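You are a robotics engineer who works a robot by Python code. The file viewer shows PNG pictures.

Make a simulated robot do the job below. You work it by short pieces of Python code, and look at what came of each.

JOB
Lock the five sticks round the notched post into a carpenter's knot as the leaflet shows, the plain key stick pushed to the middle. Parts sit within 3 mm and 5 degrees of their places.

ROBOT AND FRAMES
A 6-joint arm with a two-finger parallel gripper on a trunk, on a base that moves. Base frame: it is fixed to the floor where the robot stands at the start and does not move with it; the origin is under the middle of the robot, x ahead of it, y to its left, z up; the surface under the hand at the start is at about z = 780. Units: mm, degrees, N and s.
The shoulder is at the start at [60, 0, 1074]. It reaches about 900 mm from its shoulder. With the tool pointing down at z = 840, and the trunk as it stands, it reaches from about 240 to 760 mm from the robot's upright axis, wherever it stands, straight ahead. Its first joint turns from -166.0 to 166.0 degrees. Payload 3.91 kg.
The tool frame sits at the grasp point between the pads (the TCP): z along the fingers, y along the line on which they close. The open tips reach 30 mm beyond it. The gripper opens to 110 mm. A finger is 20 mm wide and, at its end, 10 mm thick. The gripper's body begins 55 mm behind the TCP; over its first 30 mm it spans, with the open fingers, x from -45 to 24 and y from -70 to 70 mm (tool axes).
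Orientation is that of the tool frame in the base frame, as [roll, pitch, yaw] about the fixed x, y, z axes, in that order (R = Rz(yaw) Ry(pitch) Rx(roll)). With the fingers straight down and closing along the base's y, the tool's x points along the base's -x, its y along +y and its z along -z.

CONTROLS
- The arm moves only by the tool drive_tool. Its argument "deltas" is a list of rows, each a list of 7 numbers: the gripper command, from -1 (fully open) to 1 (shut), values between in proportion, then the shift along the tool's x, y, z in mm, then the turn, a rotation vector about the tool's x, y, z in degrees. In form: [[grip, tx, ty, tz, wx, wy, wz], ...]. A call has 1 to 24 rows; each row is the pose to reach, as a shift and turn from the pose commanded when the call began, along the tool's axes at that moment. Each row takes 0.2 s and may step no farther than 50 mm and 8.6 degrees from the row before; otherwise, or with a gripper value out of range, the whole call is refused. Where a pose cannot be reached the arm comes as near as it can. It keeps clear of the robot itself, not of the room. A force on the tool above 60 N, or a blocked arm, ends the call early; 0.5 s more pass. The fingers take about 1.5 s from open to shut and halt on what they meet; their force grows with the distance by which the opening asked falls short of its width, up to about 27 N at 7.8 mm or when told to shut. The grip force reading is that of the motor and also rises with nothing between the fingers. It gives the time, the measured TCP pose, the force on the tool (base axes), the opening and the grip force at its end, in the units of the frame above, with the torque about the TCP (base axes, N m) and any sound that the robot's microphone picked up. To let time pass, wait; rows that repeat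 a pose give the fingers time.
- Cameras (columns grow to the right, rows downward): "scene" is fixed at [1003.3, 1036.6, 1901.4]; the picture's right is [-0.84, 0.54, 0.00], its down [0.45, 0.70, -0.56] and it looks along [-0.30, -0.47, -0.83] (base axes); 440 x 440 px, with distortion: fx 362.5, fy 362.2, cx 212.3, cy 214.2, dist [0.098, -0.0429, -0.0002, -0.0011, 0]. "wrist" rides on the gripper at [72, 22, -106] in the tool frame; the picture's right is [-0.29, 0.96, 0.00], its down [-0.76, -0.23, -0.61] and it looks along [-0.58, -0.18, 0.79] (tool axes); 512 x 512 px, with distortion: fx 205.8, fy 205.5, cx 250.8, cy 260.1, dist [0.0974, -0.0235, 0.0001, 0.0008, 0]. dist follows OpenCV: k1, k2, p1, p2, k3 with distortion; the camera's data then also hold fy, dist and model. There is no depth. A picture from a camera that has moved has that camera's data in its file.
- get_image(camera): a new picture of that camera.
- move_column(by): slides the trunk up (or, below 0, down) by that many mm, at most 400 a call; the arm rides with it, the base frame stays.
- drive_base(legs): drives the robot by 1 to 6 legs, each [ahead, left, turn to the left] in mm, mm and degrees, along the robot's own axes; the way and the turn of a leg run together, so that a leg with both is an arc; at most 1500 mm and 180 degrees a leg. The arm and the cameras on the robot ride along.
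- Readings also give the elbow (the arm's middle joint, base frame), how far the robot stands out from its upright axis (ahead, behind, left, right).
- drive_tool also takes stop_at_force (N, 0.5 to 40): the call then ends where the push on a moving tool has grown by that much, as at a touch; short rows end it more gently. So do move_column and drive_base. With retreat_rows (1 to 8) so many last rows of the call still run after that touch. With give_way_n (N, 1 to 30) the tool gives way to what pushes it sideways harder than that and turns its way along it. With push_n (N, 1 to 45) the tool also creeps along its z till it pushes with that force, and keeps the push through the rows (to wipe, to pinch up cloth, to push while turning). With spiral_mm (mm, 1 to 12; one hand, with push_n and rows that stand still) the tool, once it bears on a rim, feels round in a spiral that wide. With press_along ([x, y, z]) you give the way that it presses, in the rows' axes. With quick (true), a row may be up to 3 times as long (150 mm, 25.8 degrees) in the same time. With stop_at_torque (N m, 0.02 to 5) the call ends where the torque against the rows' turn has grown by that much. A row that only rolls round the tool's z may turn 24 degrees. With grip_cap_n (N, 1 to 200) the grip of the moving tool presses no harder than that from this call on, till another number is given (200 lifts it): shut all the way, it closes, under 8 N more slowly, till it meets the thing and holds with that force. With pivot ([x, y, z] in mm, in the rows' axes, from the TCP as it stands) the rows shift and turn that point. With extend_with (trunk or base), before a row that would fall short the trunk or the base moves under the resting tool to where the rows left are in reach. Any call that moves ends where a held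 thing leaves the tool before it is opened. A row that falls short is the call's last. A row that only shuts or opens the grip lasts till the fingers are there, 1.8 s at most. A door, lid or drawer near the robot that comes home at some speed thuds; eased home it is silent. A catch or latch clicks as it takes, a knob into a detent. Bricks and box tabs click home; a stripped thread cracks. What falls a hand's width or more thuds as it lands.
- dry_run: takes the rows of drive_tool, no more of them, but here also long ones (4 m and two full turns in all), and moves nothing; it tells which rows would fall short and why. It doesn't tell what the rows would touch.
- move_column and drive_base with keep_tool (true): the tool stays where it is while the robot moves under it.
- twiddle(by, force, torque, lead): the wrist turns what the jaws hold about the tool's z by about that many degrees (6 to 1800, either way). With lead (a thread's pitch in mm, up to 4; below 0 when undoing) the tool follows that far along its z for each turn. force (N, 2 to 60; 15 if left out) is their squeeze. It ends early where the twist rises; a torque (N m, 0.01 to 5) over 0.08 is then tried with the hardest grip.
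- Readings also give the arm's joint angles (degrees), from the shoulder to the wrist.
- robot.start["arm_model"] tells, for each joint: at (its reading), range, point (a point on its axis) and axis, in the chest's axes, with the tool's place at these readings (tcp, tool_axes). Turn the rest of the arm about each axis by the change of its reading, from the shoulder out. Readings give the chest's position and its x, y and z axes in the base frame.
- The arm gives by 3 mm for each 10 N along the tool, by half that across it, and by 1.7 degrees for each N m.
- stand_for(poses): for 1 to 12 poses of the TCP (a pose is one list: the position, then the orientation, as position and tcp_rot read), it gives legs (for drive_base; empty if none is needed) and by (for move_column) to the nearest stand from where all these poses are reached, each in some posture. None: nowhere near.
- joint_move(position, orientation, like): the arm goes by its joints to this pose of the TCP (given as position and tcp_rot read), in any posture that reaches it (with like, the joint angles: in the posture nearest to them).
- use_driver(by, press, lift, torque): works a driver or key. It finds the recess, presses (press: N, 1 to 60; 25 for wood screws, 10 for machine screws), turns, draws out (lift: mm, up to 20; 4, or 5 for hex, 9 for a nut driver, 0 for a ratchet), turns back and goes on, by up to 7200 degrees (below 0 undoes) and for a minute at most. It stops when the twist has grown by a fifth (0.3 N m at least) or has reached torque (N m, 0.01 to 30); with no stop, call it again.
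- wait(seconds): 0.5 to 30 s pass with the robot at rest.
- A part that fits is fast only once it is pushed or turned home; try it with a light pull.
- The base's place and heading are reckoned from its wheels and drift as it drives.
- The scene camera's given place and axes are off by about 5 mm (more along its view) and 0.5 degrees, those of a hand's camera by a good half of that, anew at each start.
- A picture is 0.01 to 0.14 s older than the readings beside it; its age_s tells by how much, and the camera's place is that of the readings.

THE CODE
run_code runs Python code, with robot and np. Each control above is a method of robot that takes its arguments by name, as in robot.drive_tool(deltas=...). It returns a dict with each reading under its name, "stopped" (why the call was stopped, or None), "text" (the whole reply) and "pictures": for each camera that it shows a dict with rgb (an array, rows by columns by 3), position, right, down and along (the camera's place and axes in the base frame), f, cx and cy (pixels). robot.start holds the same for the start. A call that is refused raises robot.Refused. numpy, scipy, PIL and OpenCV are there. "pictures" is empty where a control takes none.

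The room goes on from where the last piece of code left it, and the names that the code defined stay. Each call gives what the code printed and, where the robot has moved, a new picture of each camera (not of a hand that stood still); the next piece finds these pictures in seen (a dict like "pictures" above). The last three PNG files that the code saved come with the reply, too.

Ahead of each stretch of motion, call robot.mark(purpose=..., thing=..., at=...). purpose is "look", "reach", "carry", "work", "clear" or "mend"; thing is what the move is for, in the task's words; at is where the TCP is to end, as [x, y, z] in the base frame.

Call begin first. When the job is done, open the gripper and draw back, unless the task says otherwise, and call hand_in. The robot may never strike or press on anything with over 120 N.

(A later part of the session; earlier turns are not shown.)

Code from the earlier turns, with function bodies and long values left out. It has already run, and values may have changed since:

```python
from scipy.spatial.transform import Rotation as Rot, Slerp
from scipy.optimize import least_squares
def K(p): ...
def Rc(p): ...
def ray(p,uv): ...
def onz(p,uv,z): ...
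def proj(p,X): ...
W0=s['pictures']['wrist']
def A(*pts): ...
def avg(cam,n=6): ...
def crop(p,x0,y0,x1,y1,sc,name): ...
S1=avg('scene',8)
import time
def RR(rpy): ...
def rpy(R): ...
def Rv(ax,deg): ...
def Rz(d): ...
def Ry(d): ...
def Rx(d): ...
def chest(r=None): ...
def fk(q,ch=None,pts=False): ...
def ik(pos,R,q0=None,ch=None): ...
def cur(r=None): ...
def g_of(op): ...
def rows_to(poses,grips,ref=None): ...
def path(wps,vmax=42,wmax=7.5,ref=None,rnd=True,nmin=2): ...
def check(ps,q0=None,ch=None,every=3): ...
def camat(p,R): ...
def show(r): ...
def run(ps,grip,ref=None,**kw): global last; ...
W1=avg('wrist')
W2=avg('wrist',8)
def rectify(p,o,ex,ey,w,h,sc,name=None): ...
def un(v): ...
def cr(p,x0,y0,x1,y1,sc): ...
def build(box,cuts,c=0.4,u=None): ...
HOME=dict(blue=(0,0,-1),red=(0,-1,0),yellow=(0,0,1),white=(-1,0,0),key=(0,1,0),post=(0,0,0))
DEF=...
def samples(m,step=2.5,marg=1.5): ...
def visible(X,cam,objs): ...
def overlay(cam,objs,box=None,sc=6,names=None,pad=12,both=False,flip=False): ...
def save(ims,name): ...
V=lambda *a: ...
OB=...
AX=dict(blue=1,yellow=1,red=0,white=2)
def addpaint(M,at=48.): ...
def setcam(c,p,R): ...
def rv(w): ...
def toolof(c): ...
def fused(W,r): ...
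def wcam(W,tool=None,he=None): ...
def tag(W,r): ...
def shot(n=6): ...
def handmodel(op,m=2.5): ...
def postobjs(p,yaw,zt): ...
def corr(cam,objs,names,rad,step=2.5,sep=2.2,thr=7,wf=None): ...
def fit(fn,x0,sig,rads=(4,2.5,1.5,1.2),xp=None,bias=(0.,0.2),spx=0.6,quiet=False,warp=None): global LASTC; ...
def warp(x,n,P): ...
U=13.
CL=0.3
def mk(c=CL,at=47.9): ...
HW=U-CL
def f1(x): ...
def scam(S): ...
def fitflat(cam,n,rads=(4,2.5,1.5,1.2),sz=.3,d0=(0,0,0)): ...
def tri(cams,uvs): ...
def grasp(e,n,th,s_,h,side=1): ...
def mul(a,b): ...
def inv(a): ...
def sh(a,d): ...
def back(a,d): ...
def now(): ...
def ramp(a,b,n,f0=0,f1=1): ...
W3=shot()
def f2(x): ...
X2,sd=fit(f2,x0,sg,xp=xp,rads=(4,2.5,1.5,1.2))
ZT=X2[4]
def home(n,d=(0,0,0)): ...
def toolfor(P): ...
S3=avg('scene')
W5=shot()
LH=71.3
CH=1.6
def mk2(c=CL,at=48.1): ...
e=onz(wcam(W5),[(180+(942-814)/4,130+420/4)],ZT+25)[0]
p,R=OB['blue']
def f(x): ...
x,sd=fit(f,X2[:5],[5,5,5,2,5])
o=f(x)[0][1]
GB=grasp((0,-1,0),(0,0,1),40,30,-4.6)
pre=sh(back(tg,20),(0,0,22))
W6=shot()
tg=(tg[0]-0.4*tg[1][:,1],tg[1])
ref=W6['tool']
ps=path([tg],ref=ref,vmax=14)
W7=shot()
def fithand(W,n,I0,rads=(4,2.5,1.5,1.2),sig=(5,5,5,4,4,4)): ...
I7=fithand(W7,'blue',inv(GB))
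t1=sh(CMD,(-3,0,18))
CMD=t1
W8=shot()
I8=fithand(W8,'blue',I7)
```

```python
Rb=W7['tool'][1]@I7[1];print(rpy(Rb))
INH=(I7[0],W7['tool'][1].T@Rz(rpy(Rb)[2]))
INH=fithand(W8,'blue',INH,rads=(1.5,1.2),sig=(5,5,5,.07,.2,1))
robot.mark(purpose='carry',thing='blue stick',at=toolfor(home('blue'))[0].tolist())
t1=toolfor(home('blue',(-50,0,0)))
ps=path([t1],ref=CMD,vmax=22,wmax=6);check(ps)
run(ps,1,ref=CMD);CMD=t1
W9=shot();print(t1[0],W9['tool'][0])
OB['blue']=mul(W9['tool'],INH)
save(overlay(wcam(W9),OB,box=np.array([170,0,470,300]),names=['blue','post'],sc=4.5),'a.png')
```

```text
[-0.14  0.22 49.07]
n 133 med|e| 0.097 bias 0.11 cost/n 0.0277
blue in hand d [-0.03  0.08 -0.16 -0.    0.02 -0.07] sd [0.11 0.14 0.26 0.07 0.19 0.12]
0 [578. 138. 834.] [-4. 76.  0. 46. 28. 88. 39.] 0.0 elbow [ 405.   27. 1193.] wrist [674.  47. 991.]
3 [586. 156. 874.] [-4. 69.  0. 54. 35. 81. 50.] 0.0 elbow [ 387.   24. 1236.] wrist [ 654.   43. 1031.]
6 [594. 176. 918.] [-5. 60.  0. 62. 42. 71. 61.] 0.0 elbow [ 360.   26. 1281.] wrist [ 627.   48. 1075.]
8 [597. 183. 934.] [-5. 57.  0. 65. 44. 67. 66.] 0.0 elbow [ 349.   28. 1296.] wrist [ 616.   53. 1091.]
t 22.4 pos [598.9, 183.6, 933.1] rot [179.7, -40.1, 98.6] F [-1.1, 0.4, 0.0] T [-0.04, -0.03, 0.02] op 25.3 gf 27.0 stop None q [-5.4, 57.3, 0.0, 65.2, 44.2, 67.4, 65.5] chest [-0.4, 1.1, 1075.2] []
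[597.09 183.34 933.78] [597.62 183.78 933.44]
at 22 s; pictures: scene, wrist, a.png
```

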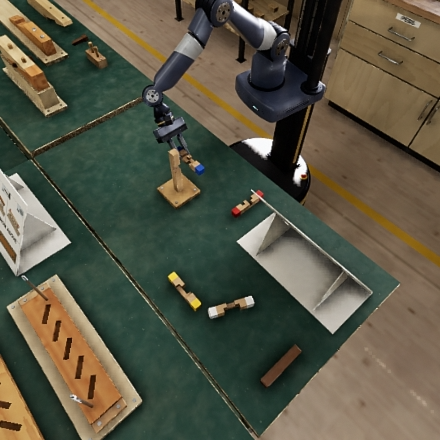

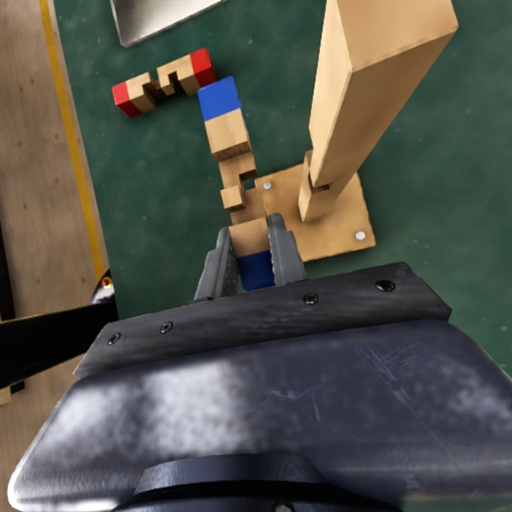

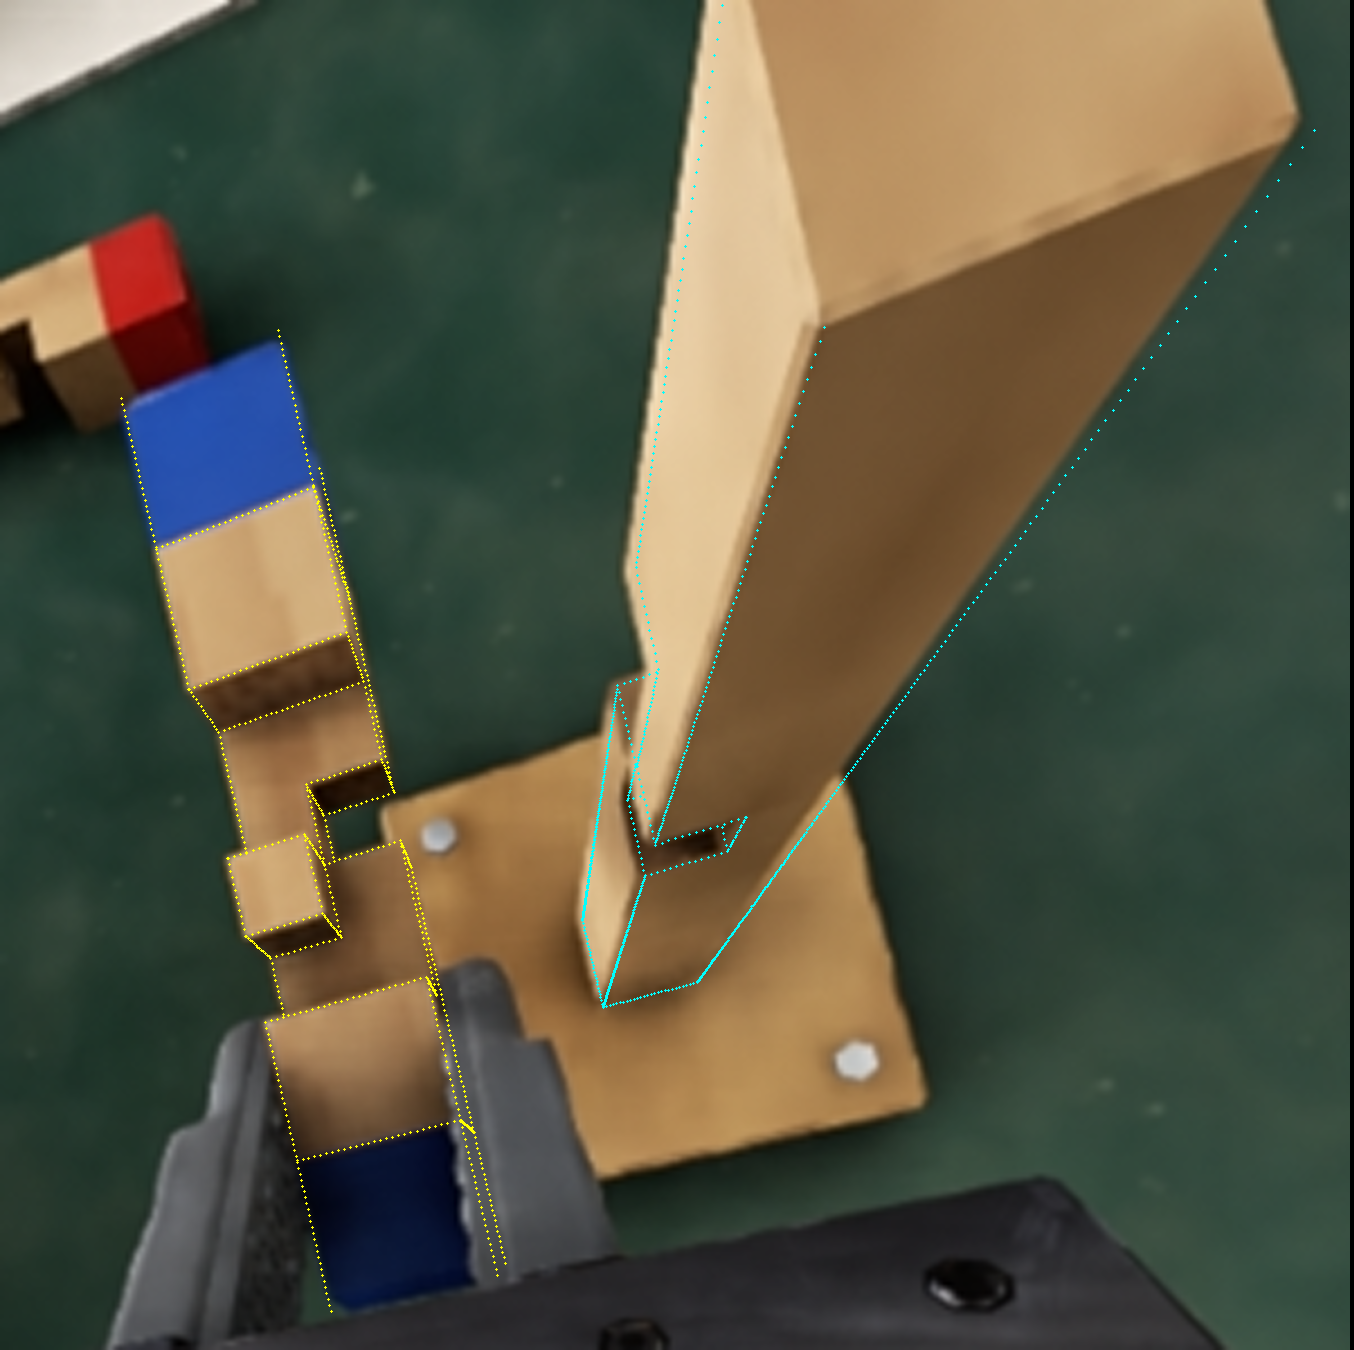

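```python
LH=71.5
M=mk(CL,48.0)
AXA=dict(AX,post=2,key=0)
def annotate(n):
    m=M[n];B=m['boxes'];N=[];cls=[]
    for e in m['edges']:
        a=int(np.argmax(np.abs(e[1]-e[0])));b,d=[k for k in range(3) if k!=a];mid=e[0]*.47+e[1]*.53;q=[]
        for sb in(-1,1):
            for sd_ in(-1,1):
                p=mid.copy();p[b]+=.05*sb;p[d]+=.05*sd_;q.append((np.any(np.all((p>B[:,:,0])&(p<B[:,:,1]),1)),sb,sd_))
        k=sum(t[0] for t in q);nn=np.zeros((2,3))
        if k==1: t=[t for t in q if t[0]][0];nn[0,b]=-t[1];nn[1,d]=-t[2];c='notch'
        elif k==3: t=[t for t in q if not t[0]][0];nn[0,b]=t[1];nn[1,d]=t[2];c='conc'
        else: c='paint'
        if n=='plate': c='plate'
        elif k==1:
            L=AXA[n];ctr=V(U,0,0) if n=='post' else V(0,0,0)
            if a!=L and abs(mid[L])>70: c='end' if abs(mid[L])<80 else 'foot'
            elif a==L and abs(mid[b]-ctr[b])>12 and abs(mid[d]-ctr[d])>12: c='long'
            if n=='post' and c in('end','long'): c='p'+c
        N.append(nn);cls.append(c)
    m['N']=np.array(N);m['cls']=np.array(cls)
for n in list(DEF)+['plate']: annotate(n)
# shape terms: clearance, paint, half length, end bevel, long bevel, post bevel, post top, plate half, plate bevel, plate top
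SH=V(0,0,0,1.8,0.2,0.7,0,0.3,1.5,0);SHS=V(.3,.7,.7,.7,.4,.4,2,.7,.7,1)
def feats(cam,n,pose,a):
    m=M[n];I=a[:,9].astype(int);N=m['N'][I];cl=m['cls'][I];P=a[:,:3];v=(cam['position']-pose[0])@pose[1]-P
    d=np.einsum('nij,nj->ni',N,v);inter=np.all(d>0,1);k=np.argmax(np.abs(d),1);bev=-N[np.arange(len(N)),k]
    bev=np.where(inter[:,None],-N.sum(1)/2,bev);F=np.zeros((len(a),10,3));ns=N.sum(1);w=np.ones(len(a))
    if n=='plate':
        F[:,7,:2]=ns[:,:2];F[:,8]=bev;F[:,9,2]=ns[:,2]>0;w[inter]=0;w*=.5;w[ns[:,2]<0]*=.5
    else:
        L=AXA[n];end=(cl=='end')|(cl=='pend');F[:,0]=-ns;F[end,0,L]=0
        F[:,1,L]=(cl=='paint')*np.sign(P[:,L]);F[:,2,L]=(cl=='end')*np.sign(P[:,L]);F[:,3]=bev*(cl=='end')[:,None]
        F[:,4]=bev*(cl=='long')[:,None];F[:,5]=bev*((cl=='plong')|(cl=='pend'))[:,None];F[:,6,2]=cl=='pend'
        w[inter&(end|(cl=='plong'))]=0.15;w[cl=='foot']=0;w[cl=='conc']*=.6;w[cl=='end']*=.6
    return F,w
def fit(fn,x0,sig,rads=(4,2.5,1.5,1.2),xp=None,bias=(0.08,0.05),spx=0.6,quiet=False,shape=False):
    global SH,LASTC
    n0=len(x0);x=np.r_[x0,bias[0]];xp=np.r_[x0 if xp is None else xp,bias[0]];sig=np.r_[sig,bias[1]]
    if shape: x=np.r_[x,SH];xp=np.r_[xp,SH];sig=np.r_[sig,SHS]
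    for rad in rads:
        C=[];k=max(.4,rad/3.5)
        for c,o,ns in fn(x[:n0]):
            shp=x[n0+1:] if shape else SH
            def wf(n,P):
                I=samples(M[n],2.5)[2];a=np.c_[P,np.zeros((len(P),6)),I];return P+np.einsum('k,nkj->nj',shp,feats(c,n,o[n],a)[0])
            C.append({n:(a,)+feats(c,n,o[n],a) for n,a in corr(c,o,ns,rad,wf=wf).items()})
        def res(x,raw=False):
            o=[];shp=x[n0+1:] if shape else SH
            for (c,ob,_),cc in zip(fn(x[:n0]),C):
                for n,(a,F,w) in cc.items():
                    P=a[:,:3]+np.einsum('k,nkj->nj',shp,F)
                    p,R=ob[n];e=((proj(c,P@R.T+p)-a[:,3:5])*a[:,5:7]).sum(1)-x[n0]*a[:,8]
                    o.append(e[w>.2] if raw else w*a[:,7]*np.sign(e)*k*np.sqrt(np.log1p((e/k)**2))/spx)
            return np.concatenate(o) if raw else np.concatenate(o+[(x-xp)/sig])
        o=least_squares(res,x,x_scale=np.minimum(sig,1),max_nfev=20);x=o.x
    e=res(x,True);sd=np.sqrt(np.diag(np.linalg.inv(o.jac.T@o.jac)));LASTC=C
    if not quiet: print('n',len(e),'med|e| %.3f'%np.median(np.abs(e)),'bias %.2f'%x[n0],'cost/n %.4f'%(o.cost/len(e)))
    if shape: SH=x[n0+1:];print('shape',SH,sd[n0+1:])
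    return x[:n0],sd[:n0]
VIEWS=[(W0,['blue','plate','post'],0),(W1,['blue','red','plate','post'],0),(W2,['red'],0),(W3,['blue','red','plate'],0),(W5,['red','plate','post'],1),(W6,['blue','plate','post'],1),(W7,['blue','plate','post'],2),(W9,['blue','red','plate','post'],3)]
def f3(x):
    o=postobjs(x[:3],x[3],x[4]);o['plate']=sh(o['plate'],Rz(x[3])@V(x[29],0,0));o['red']=(V(x[8],x[9],x[4]+HW),Rz(x[10]))
    Bs=[(V(x[i],x[i+1],x[4]+HW),Rz(x[i+2])) for i in(5,23,26)]
    he=x[11:17];d=x[17:23];L=[(setcam(S1,S1['position']+d[:3],rv(d[3:])@Rc(S1)),dict(o,blue=Bs[0]),list(o)+['blue'])]
    for i,(W,ns,k) in enumerate(VIEWS):
        d=x[30+6*i:36+6*i];p,R=W['tool'];T=(p+d[:3],rv(d[3:])@R)
        if k==2: I=mul(inv(T),Bs[2])
        L.append((wcam(W,T,he),dict(o,blue=Bs[k] if k<3 else mul(T,I)),ns))
    return L
nv=len(VIEWS)
x0=np.r_[X2[:23],543.4,168.3,48.7,544.3,168.7,49,0,np.zeros(6*nv)];x0[:3]=639,239.8,928;xp=x0.copy();xp[11:23]=0;xp[4]=780
sg=np.r_[20,20,20,5,1.5,20,20,5,20,20,5,[2.5]*3,[.3]*3,[6]*3,[.5]*3,20,20,5,20,20,5,3,([.5]*3+[.07]*3)*nv]
t0=time.time();X3,sd=fit(f3,x0,sg,xp=xp,rads=(4,2.5,1.5,1.2),shape=True,bias=(0,.2));print(X3[:30],'\n',sd[:30],'\n',X3[30:].reshape(-1,6),time.time()-t0)
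L=f3(X3);c,o,_=L[-1]
def rel(o,n):
    r=mul(inv(o['post']),o[n]);return r[0]-V(*HOME[n])*U,np.degrees(Rot.from_matrix(r[1]).as_rotvec())
print('blue rel',rel(o,'blue'),'in hand',mul(GB,mul(inv(c['tool']),o['blue']))[0])
save(overlay(c,o,box=np.array([200,110,380,240]),names=['blue','post'],sc=9),'a.png')
```

```text
n 4109 med|e| 0.105 bias 0.01 cost/n 0.0145
shape [-0.11 -0.01  0.34  2.08  0.16  0.53 -0.02  0.43  1.13  2.35] [0.03 0.08 0.22 0.28 0.11 0.11 0.47 0.21 0.54 0.63]
[638.51 238.95 930.19   8.2  780.5  418.13 281.79   8.76 467.05 438.93 187.96   3.2    0.19  -2.57   0.1   -0.04   0.17   1.47   2.64   0.97  -0.01
  -0.21  -0.07 544.17 167.68  48.76 544.23 168.18  49.12   0.85] 
 [0.46 0.57 0.89 0.14 0.75 0.43 0.63 0.1  0.51 0.66 0.1  0.48 0.55 0.82 0.06 0.06 0.07 4.03 4.39 3.83 0.2  0.17 0.19 0.47 0.63 0.14 0.47 0.64 0.14
 0.16] 
 [[ 0.1   0.09  0.1   0.02 -0.01  0.  ]
 [-0.29 -0.14 -0.4  -0.03  0.05 -0.01]
 [-0.02 -0.07  0.26 -0.02 -0.02  0.  ]
 [-0.06  0.08  0.41  0.05  0.02 -0.01]
 [ 0.02  0.12  0.19 -0.03 -0.03 -0.  ]
 [ 0.31 -0.02 -0.31 -0.01 -0.01 -0.02]
 [ 0.02 -0.1  -0.38 -0.03  0.01 -0.  ]
 [-0.08  0.03  0.08 -0.03 -0.02  0.01]] 13.630319833755493
blue rel (array([-48.32,  -0.04,  -0.54]), array([-0.  , -0.28,  0.4 ])) in hand [ 0.24 -0.61  1.47]
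at 22 s; pictures: a.png
```

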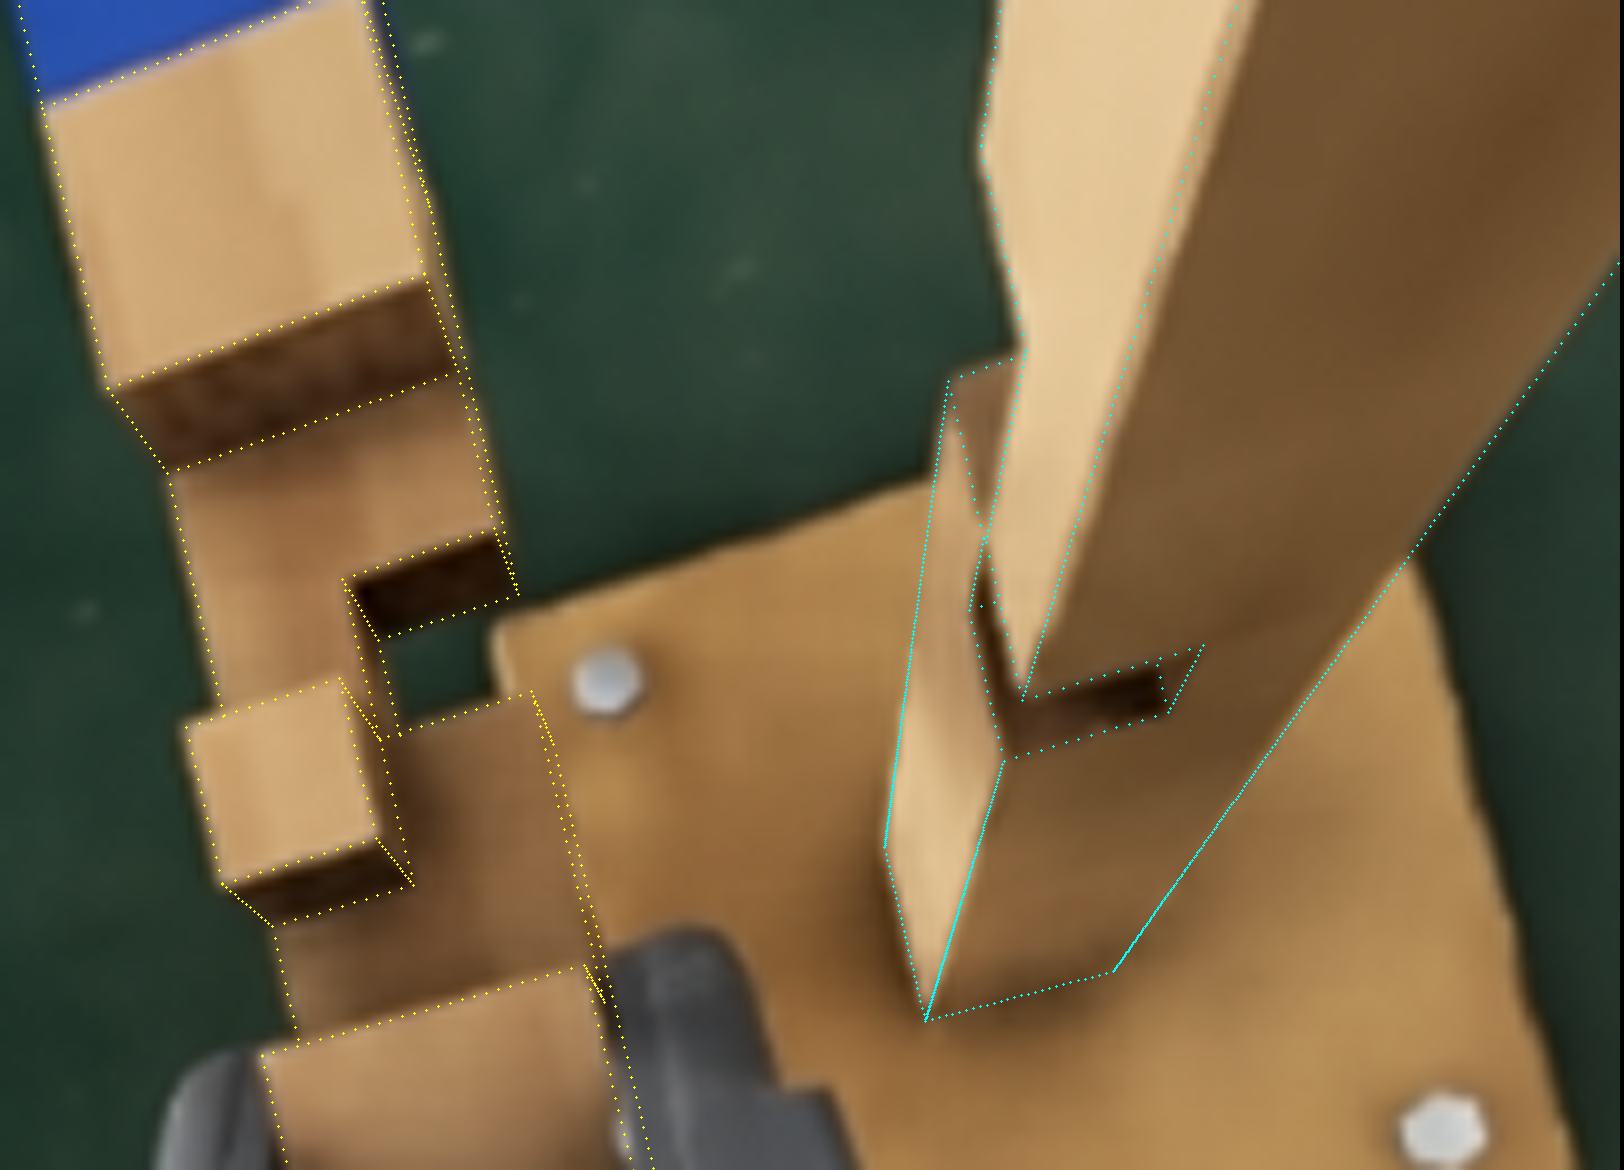

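```python
CL=0.2;LH=71.8;HW=U-CL;M=mk(CL,48.0);M['plate']=build(np.array([(-60,60),(-60,60),(-16,0)])/U,[])
for n in list(DEF)+['plate']: annotate(n)
def postobjs(p,yaw,zt): return dict(post=(V(*p),Rz(yaw)),plate=(V(p[0],p[1],zt+16)+Rz(yaw)@V(13,0,0),Rz(yaw)))
SH=V(0,0,0,2,0.15,0.55,-.2,0,1.2,0);SHS=V(.1,.2,.3,.3,.2,.2,.5,.2,.5,.2);X3[29]=0;sg[29]=.2
X3,sd=fit(f3,X3,sg,xp=xp,rads=(1.5,1.2),shape=True,bias=(0,.2));print(X3[:30])
L=f3(X3);c,o,_=L[-1];HE=X3[11:17].copy();SE=X3[17:23].copy();OB.update(o);ZT=X3[4]
INH=mul(inv(c['tool']),o['blue']);print(rel(o,'blue'));TOOL=c['tool']
def locate(W,n,fixed=('post','plate'),slip=(.05,.05,.05,.05,.05,.05),rads=(3,1.5,1.2),upd=True):
    "tool pose from the fixed parts in this picture; held part n may have slipped"
    global INH,TOOL
    p,R=W['tool'];I0=INH
    def f(x):
        T=(p+x[:3],rv(x[3:6])@R);o=dict(OB)
        if n: o[n]=mul(T,mul(I0,(x[6:9],rv(x[9:12]))))
        return [(wcam(W,T),o,list(fixed)+([n] if n else []))]
    x,sd=fit(f,np.zeros(12),[.8]*3+[.1]*3+list(slip),rads=rads,bias=(0.02,.05));c,o,_=f(x)[0]
    print('tool d',x[:6],sd[:3],'slip',x[6:])
    if upd:
        TOOL=c['tool']
        if n: OB[n]=o[n];INH=mul(inv(TOOL),o[n])
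    if n: print(n,'from home',*rel(o,n))
    return c,o
t1=toolfor(home('blue',(-16,0,0)))
run(path([t1],ref=TOOL,vmax=12),1,ref=TOOL)
W10=shot();c,o=locate(W10,'blue')
save(overlay(c,o,box=np.array([200,130,320,240]),names=['blue','post'],sc=7,both=True),'a.png')
```

```text
n 4164 med|e| 0.103 bias 0.01 cost/n 0.0140
shape [-0.01 -0.04  0.04  2.06  0.16  0.54 -0.24  0.13  0.81  0.12] [0.03 0.07 0.16 0.2  0.09 0.09 0.37 0.13 0.35 0.19]
[638.48 238.93 930.2    8.19 780.4  418.14 281.75   8.77 467.04 438.9  187.97   3.19   0.17  -2.58   0.11  -0.04   0.17   1.3    2.63   1.02  -0.01
  -0.21  -0.06 544.18 167.67  48.76 544.24 168.18  49.13  -0.11]
(array([-48.3 ,  -0.06,  -0.55]), array([-0.01, -0.28,  0.42]))
t 23.9 pos [629.6, 188.9, 933.6] rot [-179.6, -40.2, 97.9] F [0.2, 0.4, -0.3] T [-0.03, 0.03, 0.02] op 25.3 gf 27.0 stop None q [-5.5, 61.7, 0.0, 56.0, 43.0, 70.9, 69.7] chest [-0.3, 1.1, 1075.2] []
n 366 med|e| 0.118 bias 0.02 cost/n 0.0255
tool d [ 0.25  0.37 -0.8   0.01 -0.11 -0.03] [0.09 0.12 0.12] slip [ 0.  0. -0. -0.  0.  0.]
blue from home [-16.05   0.67  -0.77] [0.14 0.14 0.03]
at 24 s; pictures: scene, wrist, a.png
```

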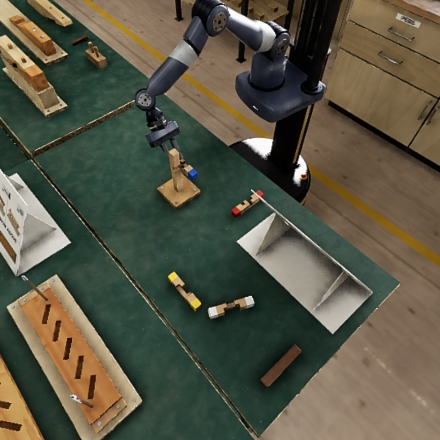

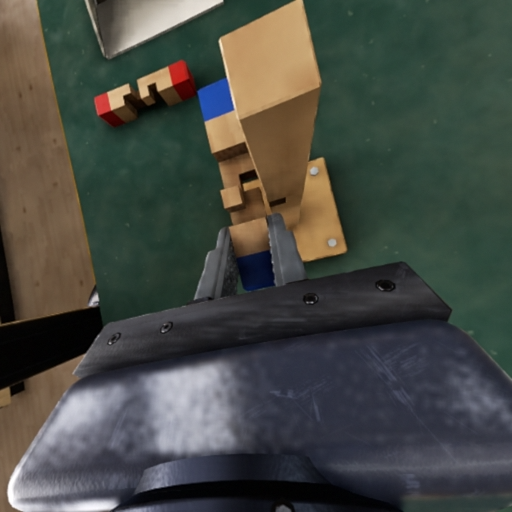

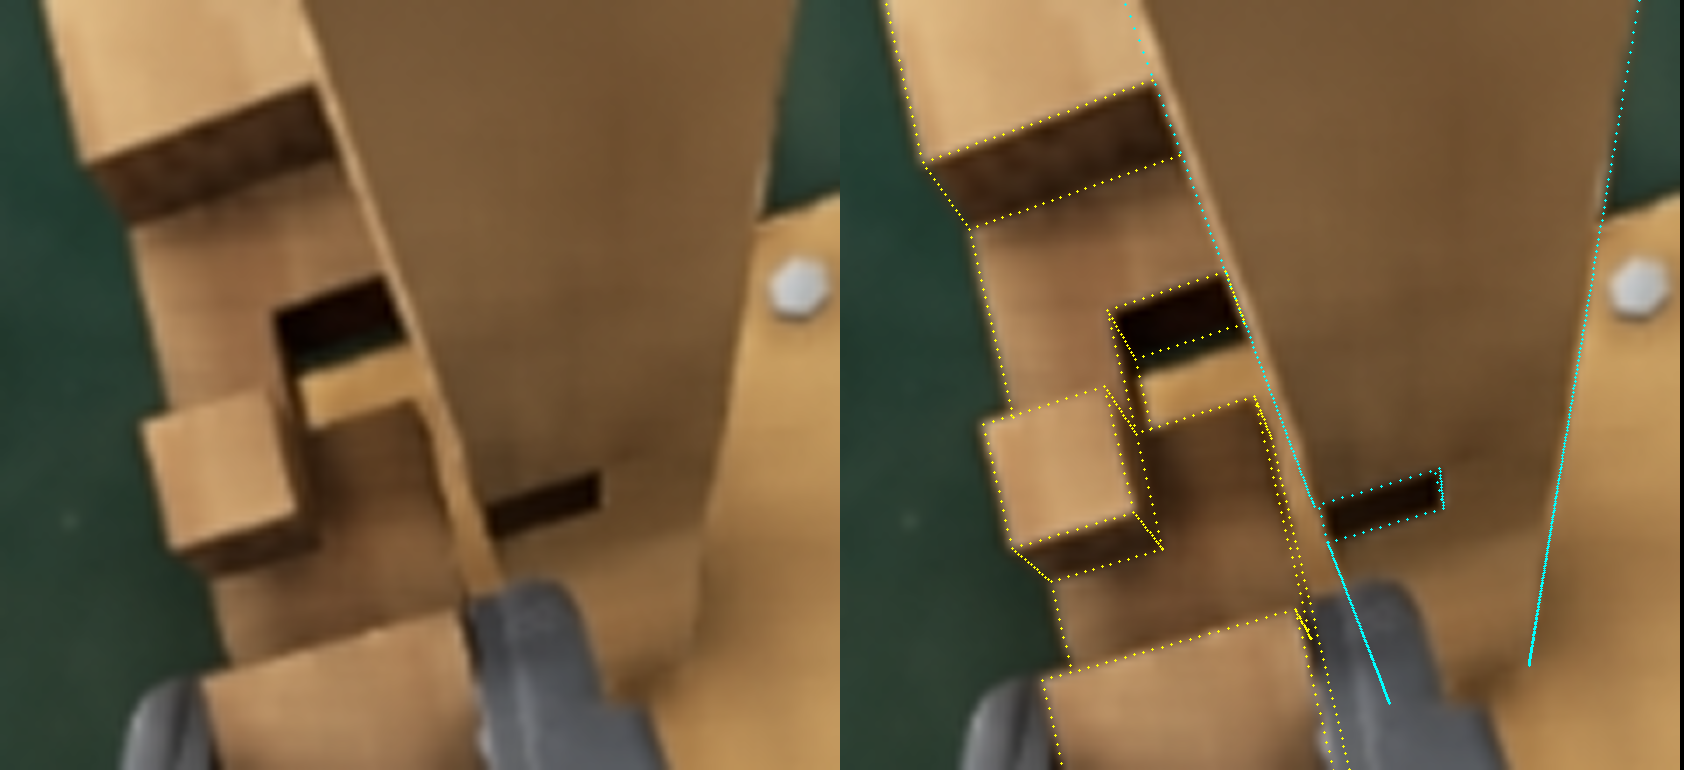

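```python
robot.mark(purpose='work',thing='blue stick',at=toolfor(home('blue'))[0].tolist())
t1=toolfor(home('blue',(-13.8,0,0)))
run([t1],1,ref=TOOL)
W11=shot();c,o=locate(W11,'blue')
```

```text
t 24.4 pos [632.2, 187.7, 933.0] rot [180.0, -39.8, 98.1] F [0.0, 0.5, -0.5] T [0.0, 0.0, 0.01] op 25.3 gf 27.1 stop None q [-5.6, 61.8, 0.0, 55.6, 42.7, 70.8, 69.9] chest [-0.3, 1.2, 1075.2] []
n 343 med|e| 0.108 bias 0.02 cost/n 0.0256
tool d [ 0.62  0.23 -0.25  0.02 -0.08 -0.02] [0.09 0.13 0.12] slip [ 0. -0. -0. -0.  0.  0.]
blue from home [-13.59  -0.04  -0.95] [-0.18 -0.11  0.01]
at 24 s; pictures: scene, wrist
```

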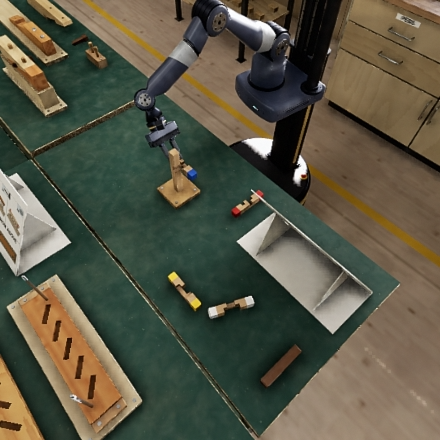

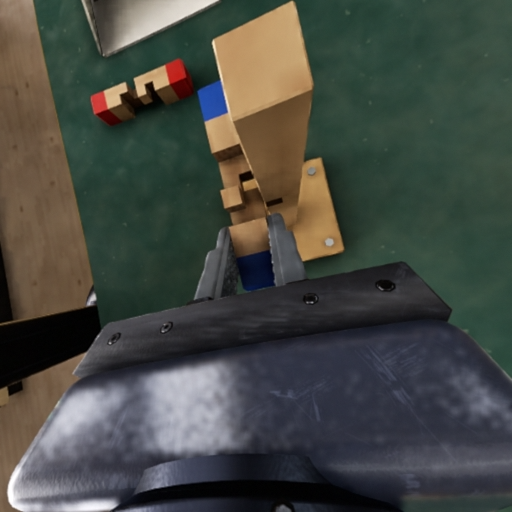

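```python
def nudge(d,grip=1,n=1,**kw):
    D=OB['post'][1]@V(*d);return run([sh(TOOL,D*(i+1)/n) for i in range(n)],grip,ref=TOOL,**kw)
nudge((0.1,0,0.95))
W12=shot();c,o=locate(W12,'blue')
```

```text
t 24.8 pos [631.4, 186.6, 934.4] rot [179.9, -39.8, 98.2] F [-0.4, -0.7, 0.0] T [-0.02, 0.01, -0.01] op 25.3 gf 26.9 stop None q [-5.5, 61.7, 0.0, 55.6, 42.7, 70.8, 69.8] chest [-0.3, 1.1, 1075.2] []
n 354 med|e| 0.124 bias 0.02 cost/n 0.0273
tool d [ 0.44  0.54 -0.52  0.01 -0.06 -0.02] [0.09 0.13 0.12] slip [ 0.  0. -0. -0.  0.  0.]
blue from home [-13.71  -0.99   0.05] [-0.21 -0.16 -0.  ]
at 25 s; pictures: scene, wrist
```

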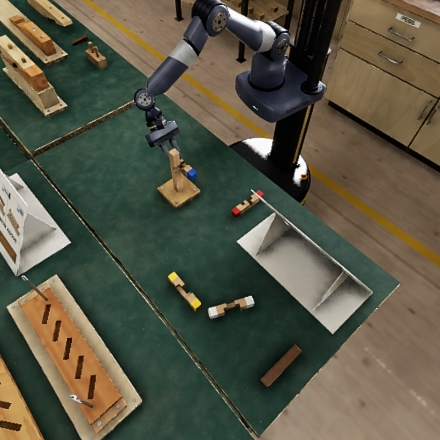

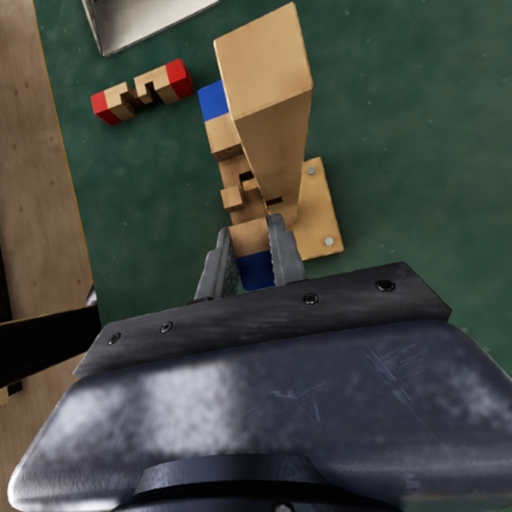

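```python
last=robot.wait(seconds=0.6);show(last)
W13=shot();c,o=locate(W13,'blue')
```

```text
t 25.4 pos [631.4, 186.6, 934.3] rot [180.0, -39.8, 98.2] F [0.3, 0.5, -0.9] T [-0.01, -0.01, 0.02] op 25.3 gf 26.9 stop None q [-5.5, 61.7, 0.0, 55.6, 42.7, 70.8, 69.9] chest [-0.2, 1.1, 1075.2] []
n 352 med|e| 0.116 bias 0.02 cost/n 0.0285
tool d [ 0.34  0.46 -0.48  0.01 -0.09 -0.02] [0.09 0.13 0.13] slip [ 0.  0. -0. -0.  0.  0.]
blue from home [-13.81  -1.03  -0.03] [-0.22 -0.13  0.01]
at 25 s; pictures: scene, wrist
```

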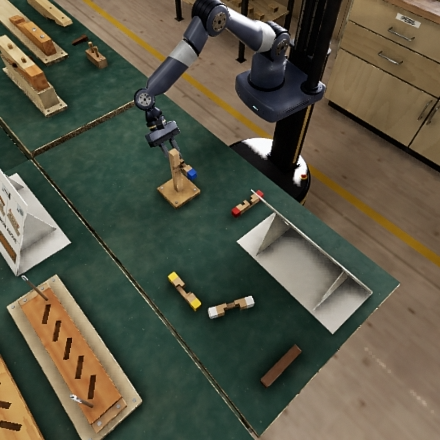

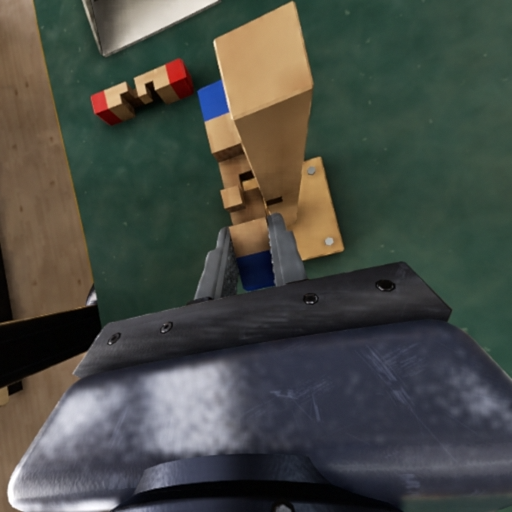

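```python
def kpath(ds,grip=1,**kw): return run([sh(TOOL,OB['post'][1]@V(*d)) for d in ds],grip,ref=TOOL,**kw)
kpath([(0.3,.8,0),(1.3,.8,0),(3,.8,0),(6,.8,0),(10,.8,0),(13,.8,0),(14.4,.8,0)],stop_at_force=5)
W14=shot();c,o=locate(W14,'blue',slip=(.3,.3,.3,.5,.3,.5))
```

```text
t 26.8 pos [632.4, 188.7, 934.7] rot [-179.9, -40.0, 98.1] F [-1.6, -0.1, -0.4] T [0.02, 0.02, 0.1] op 25.3 gf 27.2 stop stopped in row 5: the force on the tool changed by as much as was asked; the commanded pose now lies on the row's line, as far along as the tool got q [-5.6, 61.9, 0.0, 55.0, 42.6, 71.2, 70.2] chest [-0.5, 1.1, 1075.2] []
n 355 med|e| 0.114 bias 0.03 cost/n 0.0210
tool d [ 0.43  0.44 -0.63 -0.   -0.07 -0.01] [0.08 0.12 0.12] slip [ 0.   -0.    0.   -0.04  0.01  0.02]
blue from home [-12.55   0.54   0.8 ] [-0.2  -0.04  0.1 ]
at 27 s; pictures: scene, wrist
```

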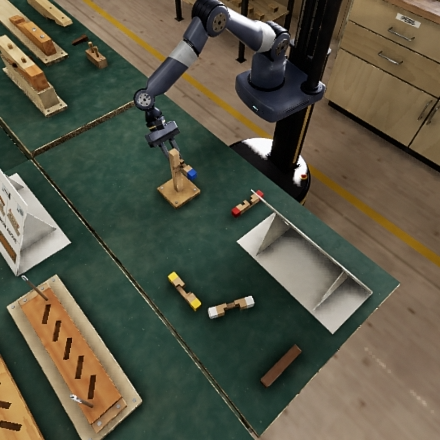

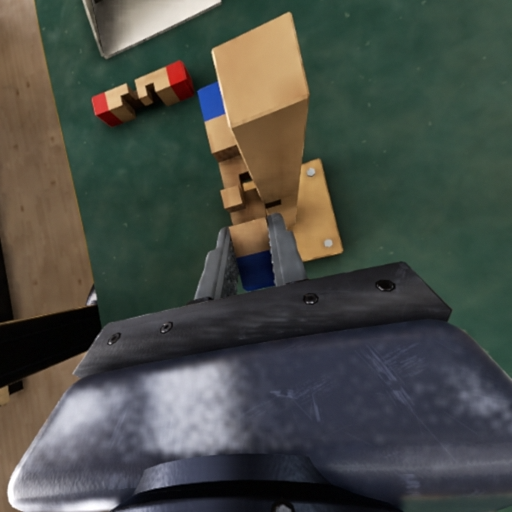

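```python
def slide(d,press,f=4,n=5,hold=8,grip=1,**kw):
    pa=(TOOL[1].T@OB['post'][1]@V(*press)).tolist()
    return kpath([V(*d)*min(1,(i+1)/n) for i in range(n+hold)],grip,push_n=f,press_along=pa,**kw)
r=slide((0,-.65,-.95),(1,0,0),f=4)
print(r['text'].split('\n')[-1])
W15=shot();c,o=locate(W15,'blue',slip=(.3,.3,.3,.5,.3,.5))
```

```text
t 29.7 pos [641.2, 190.1, 933.0] rot [-179.7, -39.9, 97.9] F [-0.7, 1.3, 0.2] T [-0.01, -0.01, 0.0] op 25.3 gf 27.5 stop None q [-5.6, 63.3, 0.0, 52.5, 42.4, 72.0, 71.2] chest [-0.2, 1.2, 1075.2] []
chest axes: [[1.0, 0.0, -0.0013], [0.0, 1.0, -0.0007], [0.0013, 0.0007, 1.0]]
n 240 med|e| 0.121 bias 0.02 cost/n 0.0248
tool d [ 0.64 -0.14 -0.35 -0.   -0.07 -0.03] [0.09 0.14 0.13] slip [ 0.01 -0.03 -0.03 -0.05  0.01  0.01]
blue from home [-3.71 -0.26 -0.76] [-0.25  0.08 -0.08]
at 30 s; pictures: scene, wrist
```

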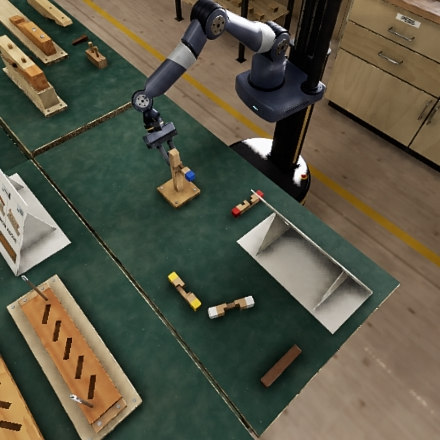

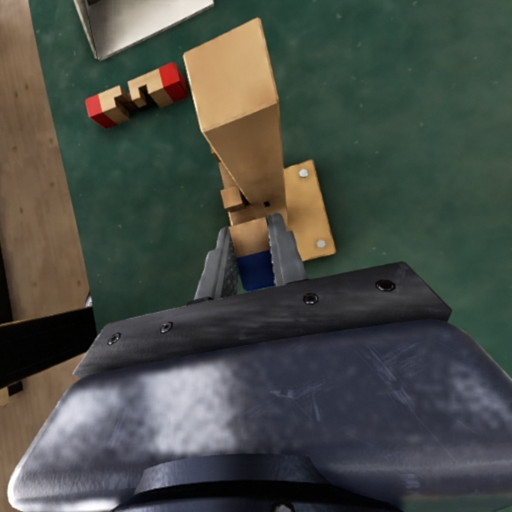

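```python
r=slide((3,0,0),(1,0,0),f=5,n=2,hold=4)
W16=shot();c,o=locate(W16,'blue',slip=(.3,.3,.3,.5,.3,.5))
```

```text
t 31.1 pos [644.5, 189.4, 933.2] rot [-179.6, -39.9, 97.9] F [-5.6, -0.5, 0.5] T [-0.01, 0.01, 0.17] op 25.3 gf 27.0 stop None q [-5.6, 64.2, 0.0, 50.5, 42.1, 73.1, 71.8] chest [1.0, -0.4, 1074.0] []
n 247 med|e| 0.114 bias 0.02 cost/n 0.0306
tool d [ 0.55  1.04 -0.45  0.   -0.06 -0.02] [0.09 0.15 0.14] slip [-0.06 -0.01  0.   -0.04  0.   -0.01]
blue from home [ 0.34 -0.16 -0.74] [-0.24  0.23  0.17]
at 31 s; pictures: scene, wrist
```

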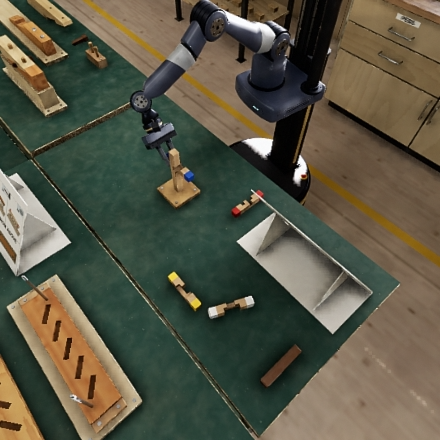

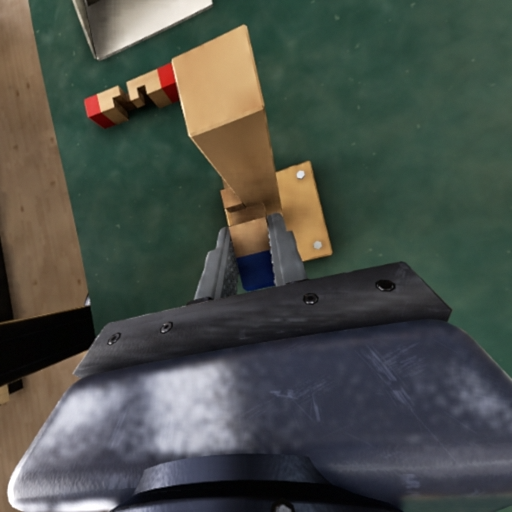

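```python
t0_=sh(TOOL,OB['post'][1]@V(-.6,0,0));t1=sh(back(t0_,45),(0,0,5));t2=sh(t1,OB['post'][1]@V(-75,10,5))
robot.mark(purpose='clear',thing='blue stick',at=t2[0].tolist())
ps=path([t1,t2],ref=t0_,vmax=20)
run([t0_,t0_]+ps,[1,g_of(48)]+[g_of(48)]*len(ps),ref=TOOL);CMD=t2
W17=shot();S4=avg('scene')
def survey(W,ns,fixed=('post','plate'),S=None,rads=(4,2.5,1.5,1.2),sig=(2,2,2,3,3,3),held=None):
    "poses of placed parts ns (and of the held one) against the post"
    global TOOL,INH
    p,R=W['tool'];O0=dict(OB);I0=INH
    def f(x):
        T=(p+x[:3],rv(x[3:6])@R);o=dict(O0)
        for i,n in enumerate(ns): d=x[18+6*i:24+6*i];o[n]=mul(O0[n],(d[:3],rv(d[3:])))
        if held: o[held]=mul(T,mul(I0,(x[12:15],rv(x[15:18]))))
        al=list(fixed)+list(ns)
        L=[(wcam(W,T),o,al+([held] if held else []))]
        if S: c=scam(S);L.append((setcam(c,c['position']+x[6:9],rv(x[9:12])@Rc(c)),o,al))
        return L
    x,sd=fit(f,np.zeros(18+6*len(ns)),[.8]*3+[.1]*3+[1]*3+[.03]*3+[.1]*6+list(sig)*len(ns),rads=rads,bias=(.02,.05));L=f(x);c,o,_=L[0]
    print('tool d',x[:6]);TOOL=c['tool'];OB.update(o)
    for i,n in enumerate(ns): print(n,'from home',*rel(o,n),'sd',sd[18+6*i:24+6*i])
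    if held: INH=mul(inv(TOOL),o[held]);print('held',held,*rel(o,held),'slip',x[12:18])
    return L
OB['blue']=home('blue',(0,0,-.4))
L=survey(W17,['blue'],S=S4)
save([overlay(L[0][0],OB,names=['blue'],sc=7,both=True),overlay(L[1][0],OB,names=['blue','post'],sc=9)],'a.png')
```

```text
t 34.3 pos [574.9, 161.6, 977.3] rot [-179.6, -39.9, 97.5] F [0.6, 0.5, -0.7] T [0.01, 0.01, 0.0] op 48.0 gf 0.0 stop None q [-3.3, 49.9, 0.0, 70.5, 42.9, 70.0, 66.6] chest [1.2, -0.4, 1074.0] []
n 694 med|e| 0.110 bias 0.00 cost/n 0.0185
tool d [ 0.13  0.4  -0.04  0.   -0.05  0.  ]
blue from home [-0.64 -0.65 -0.18] [-0.18 -3.77  0.51] sd [0.19 0.29 0.55 0.34 0.37 0.14]
at 34 s; pictures: scene, wrist, a.png
```

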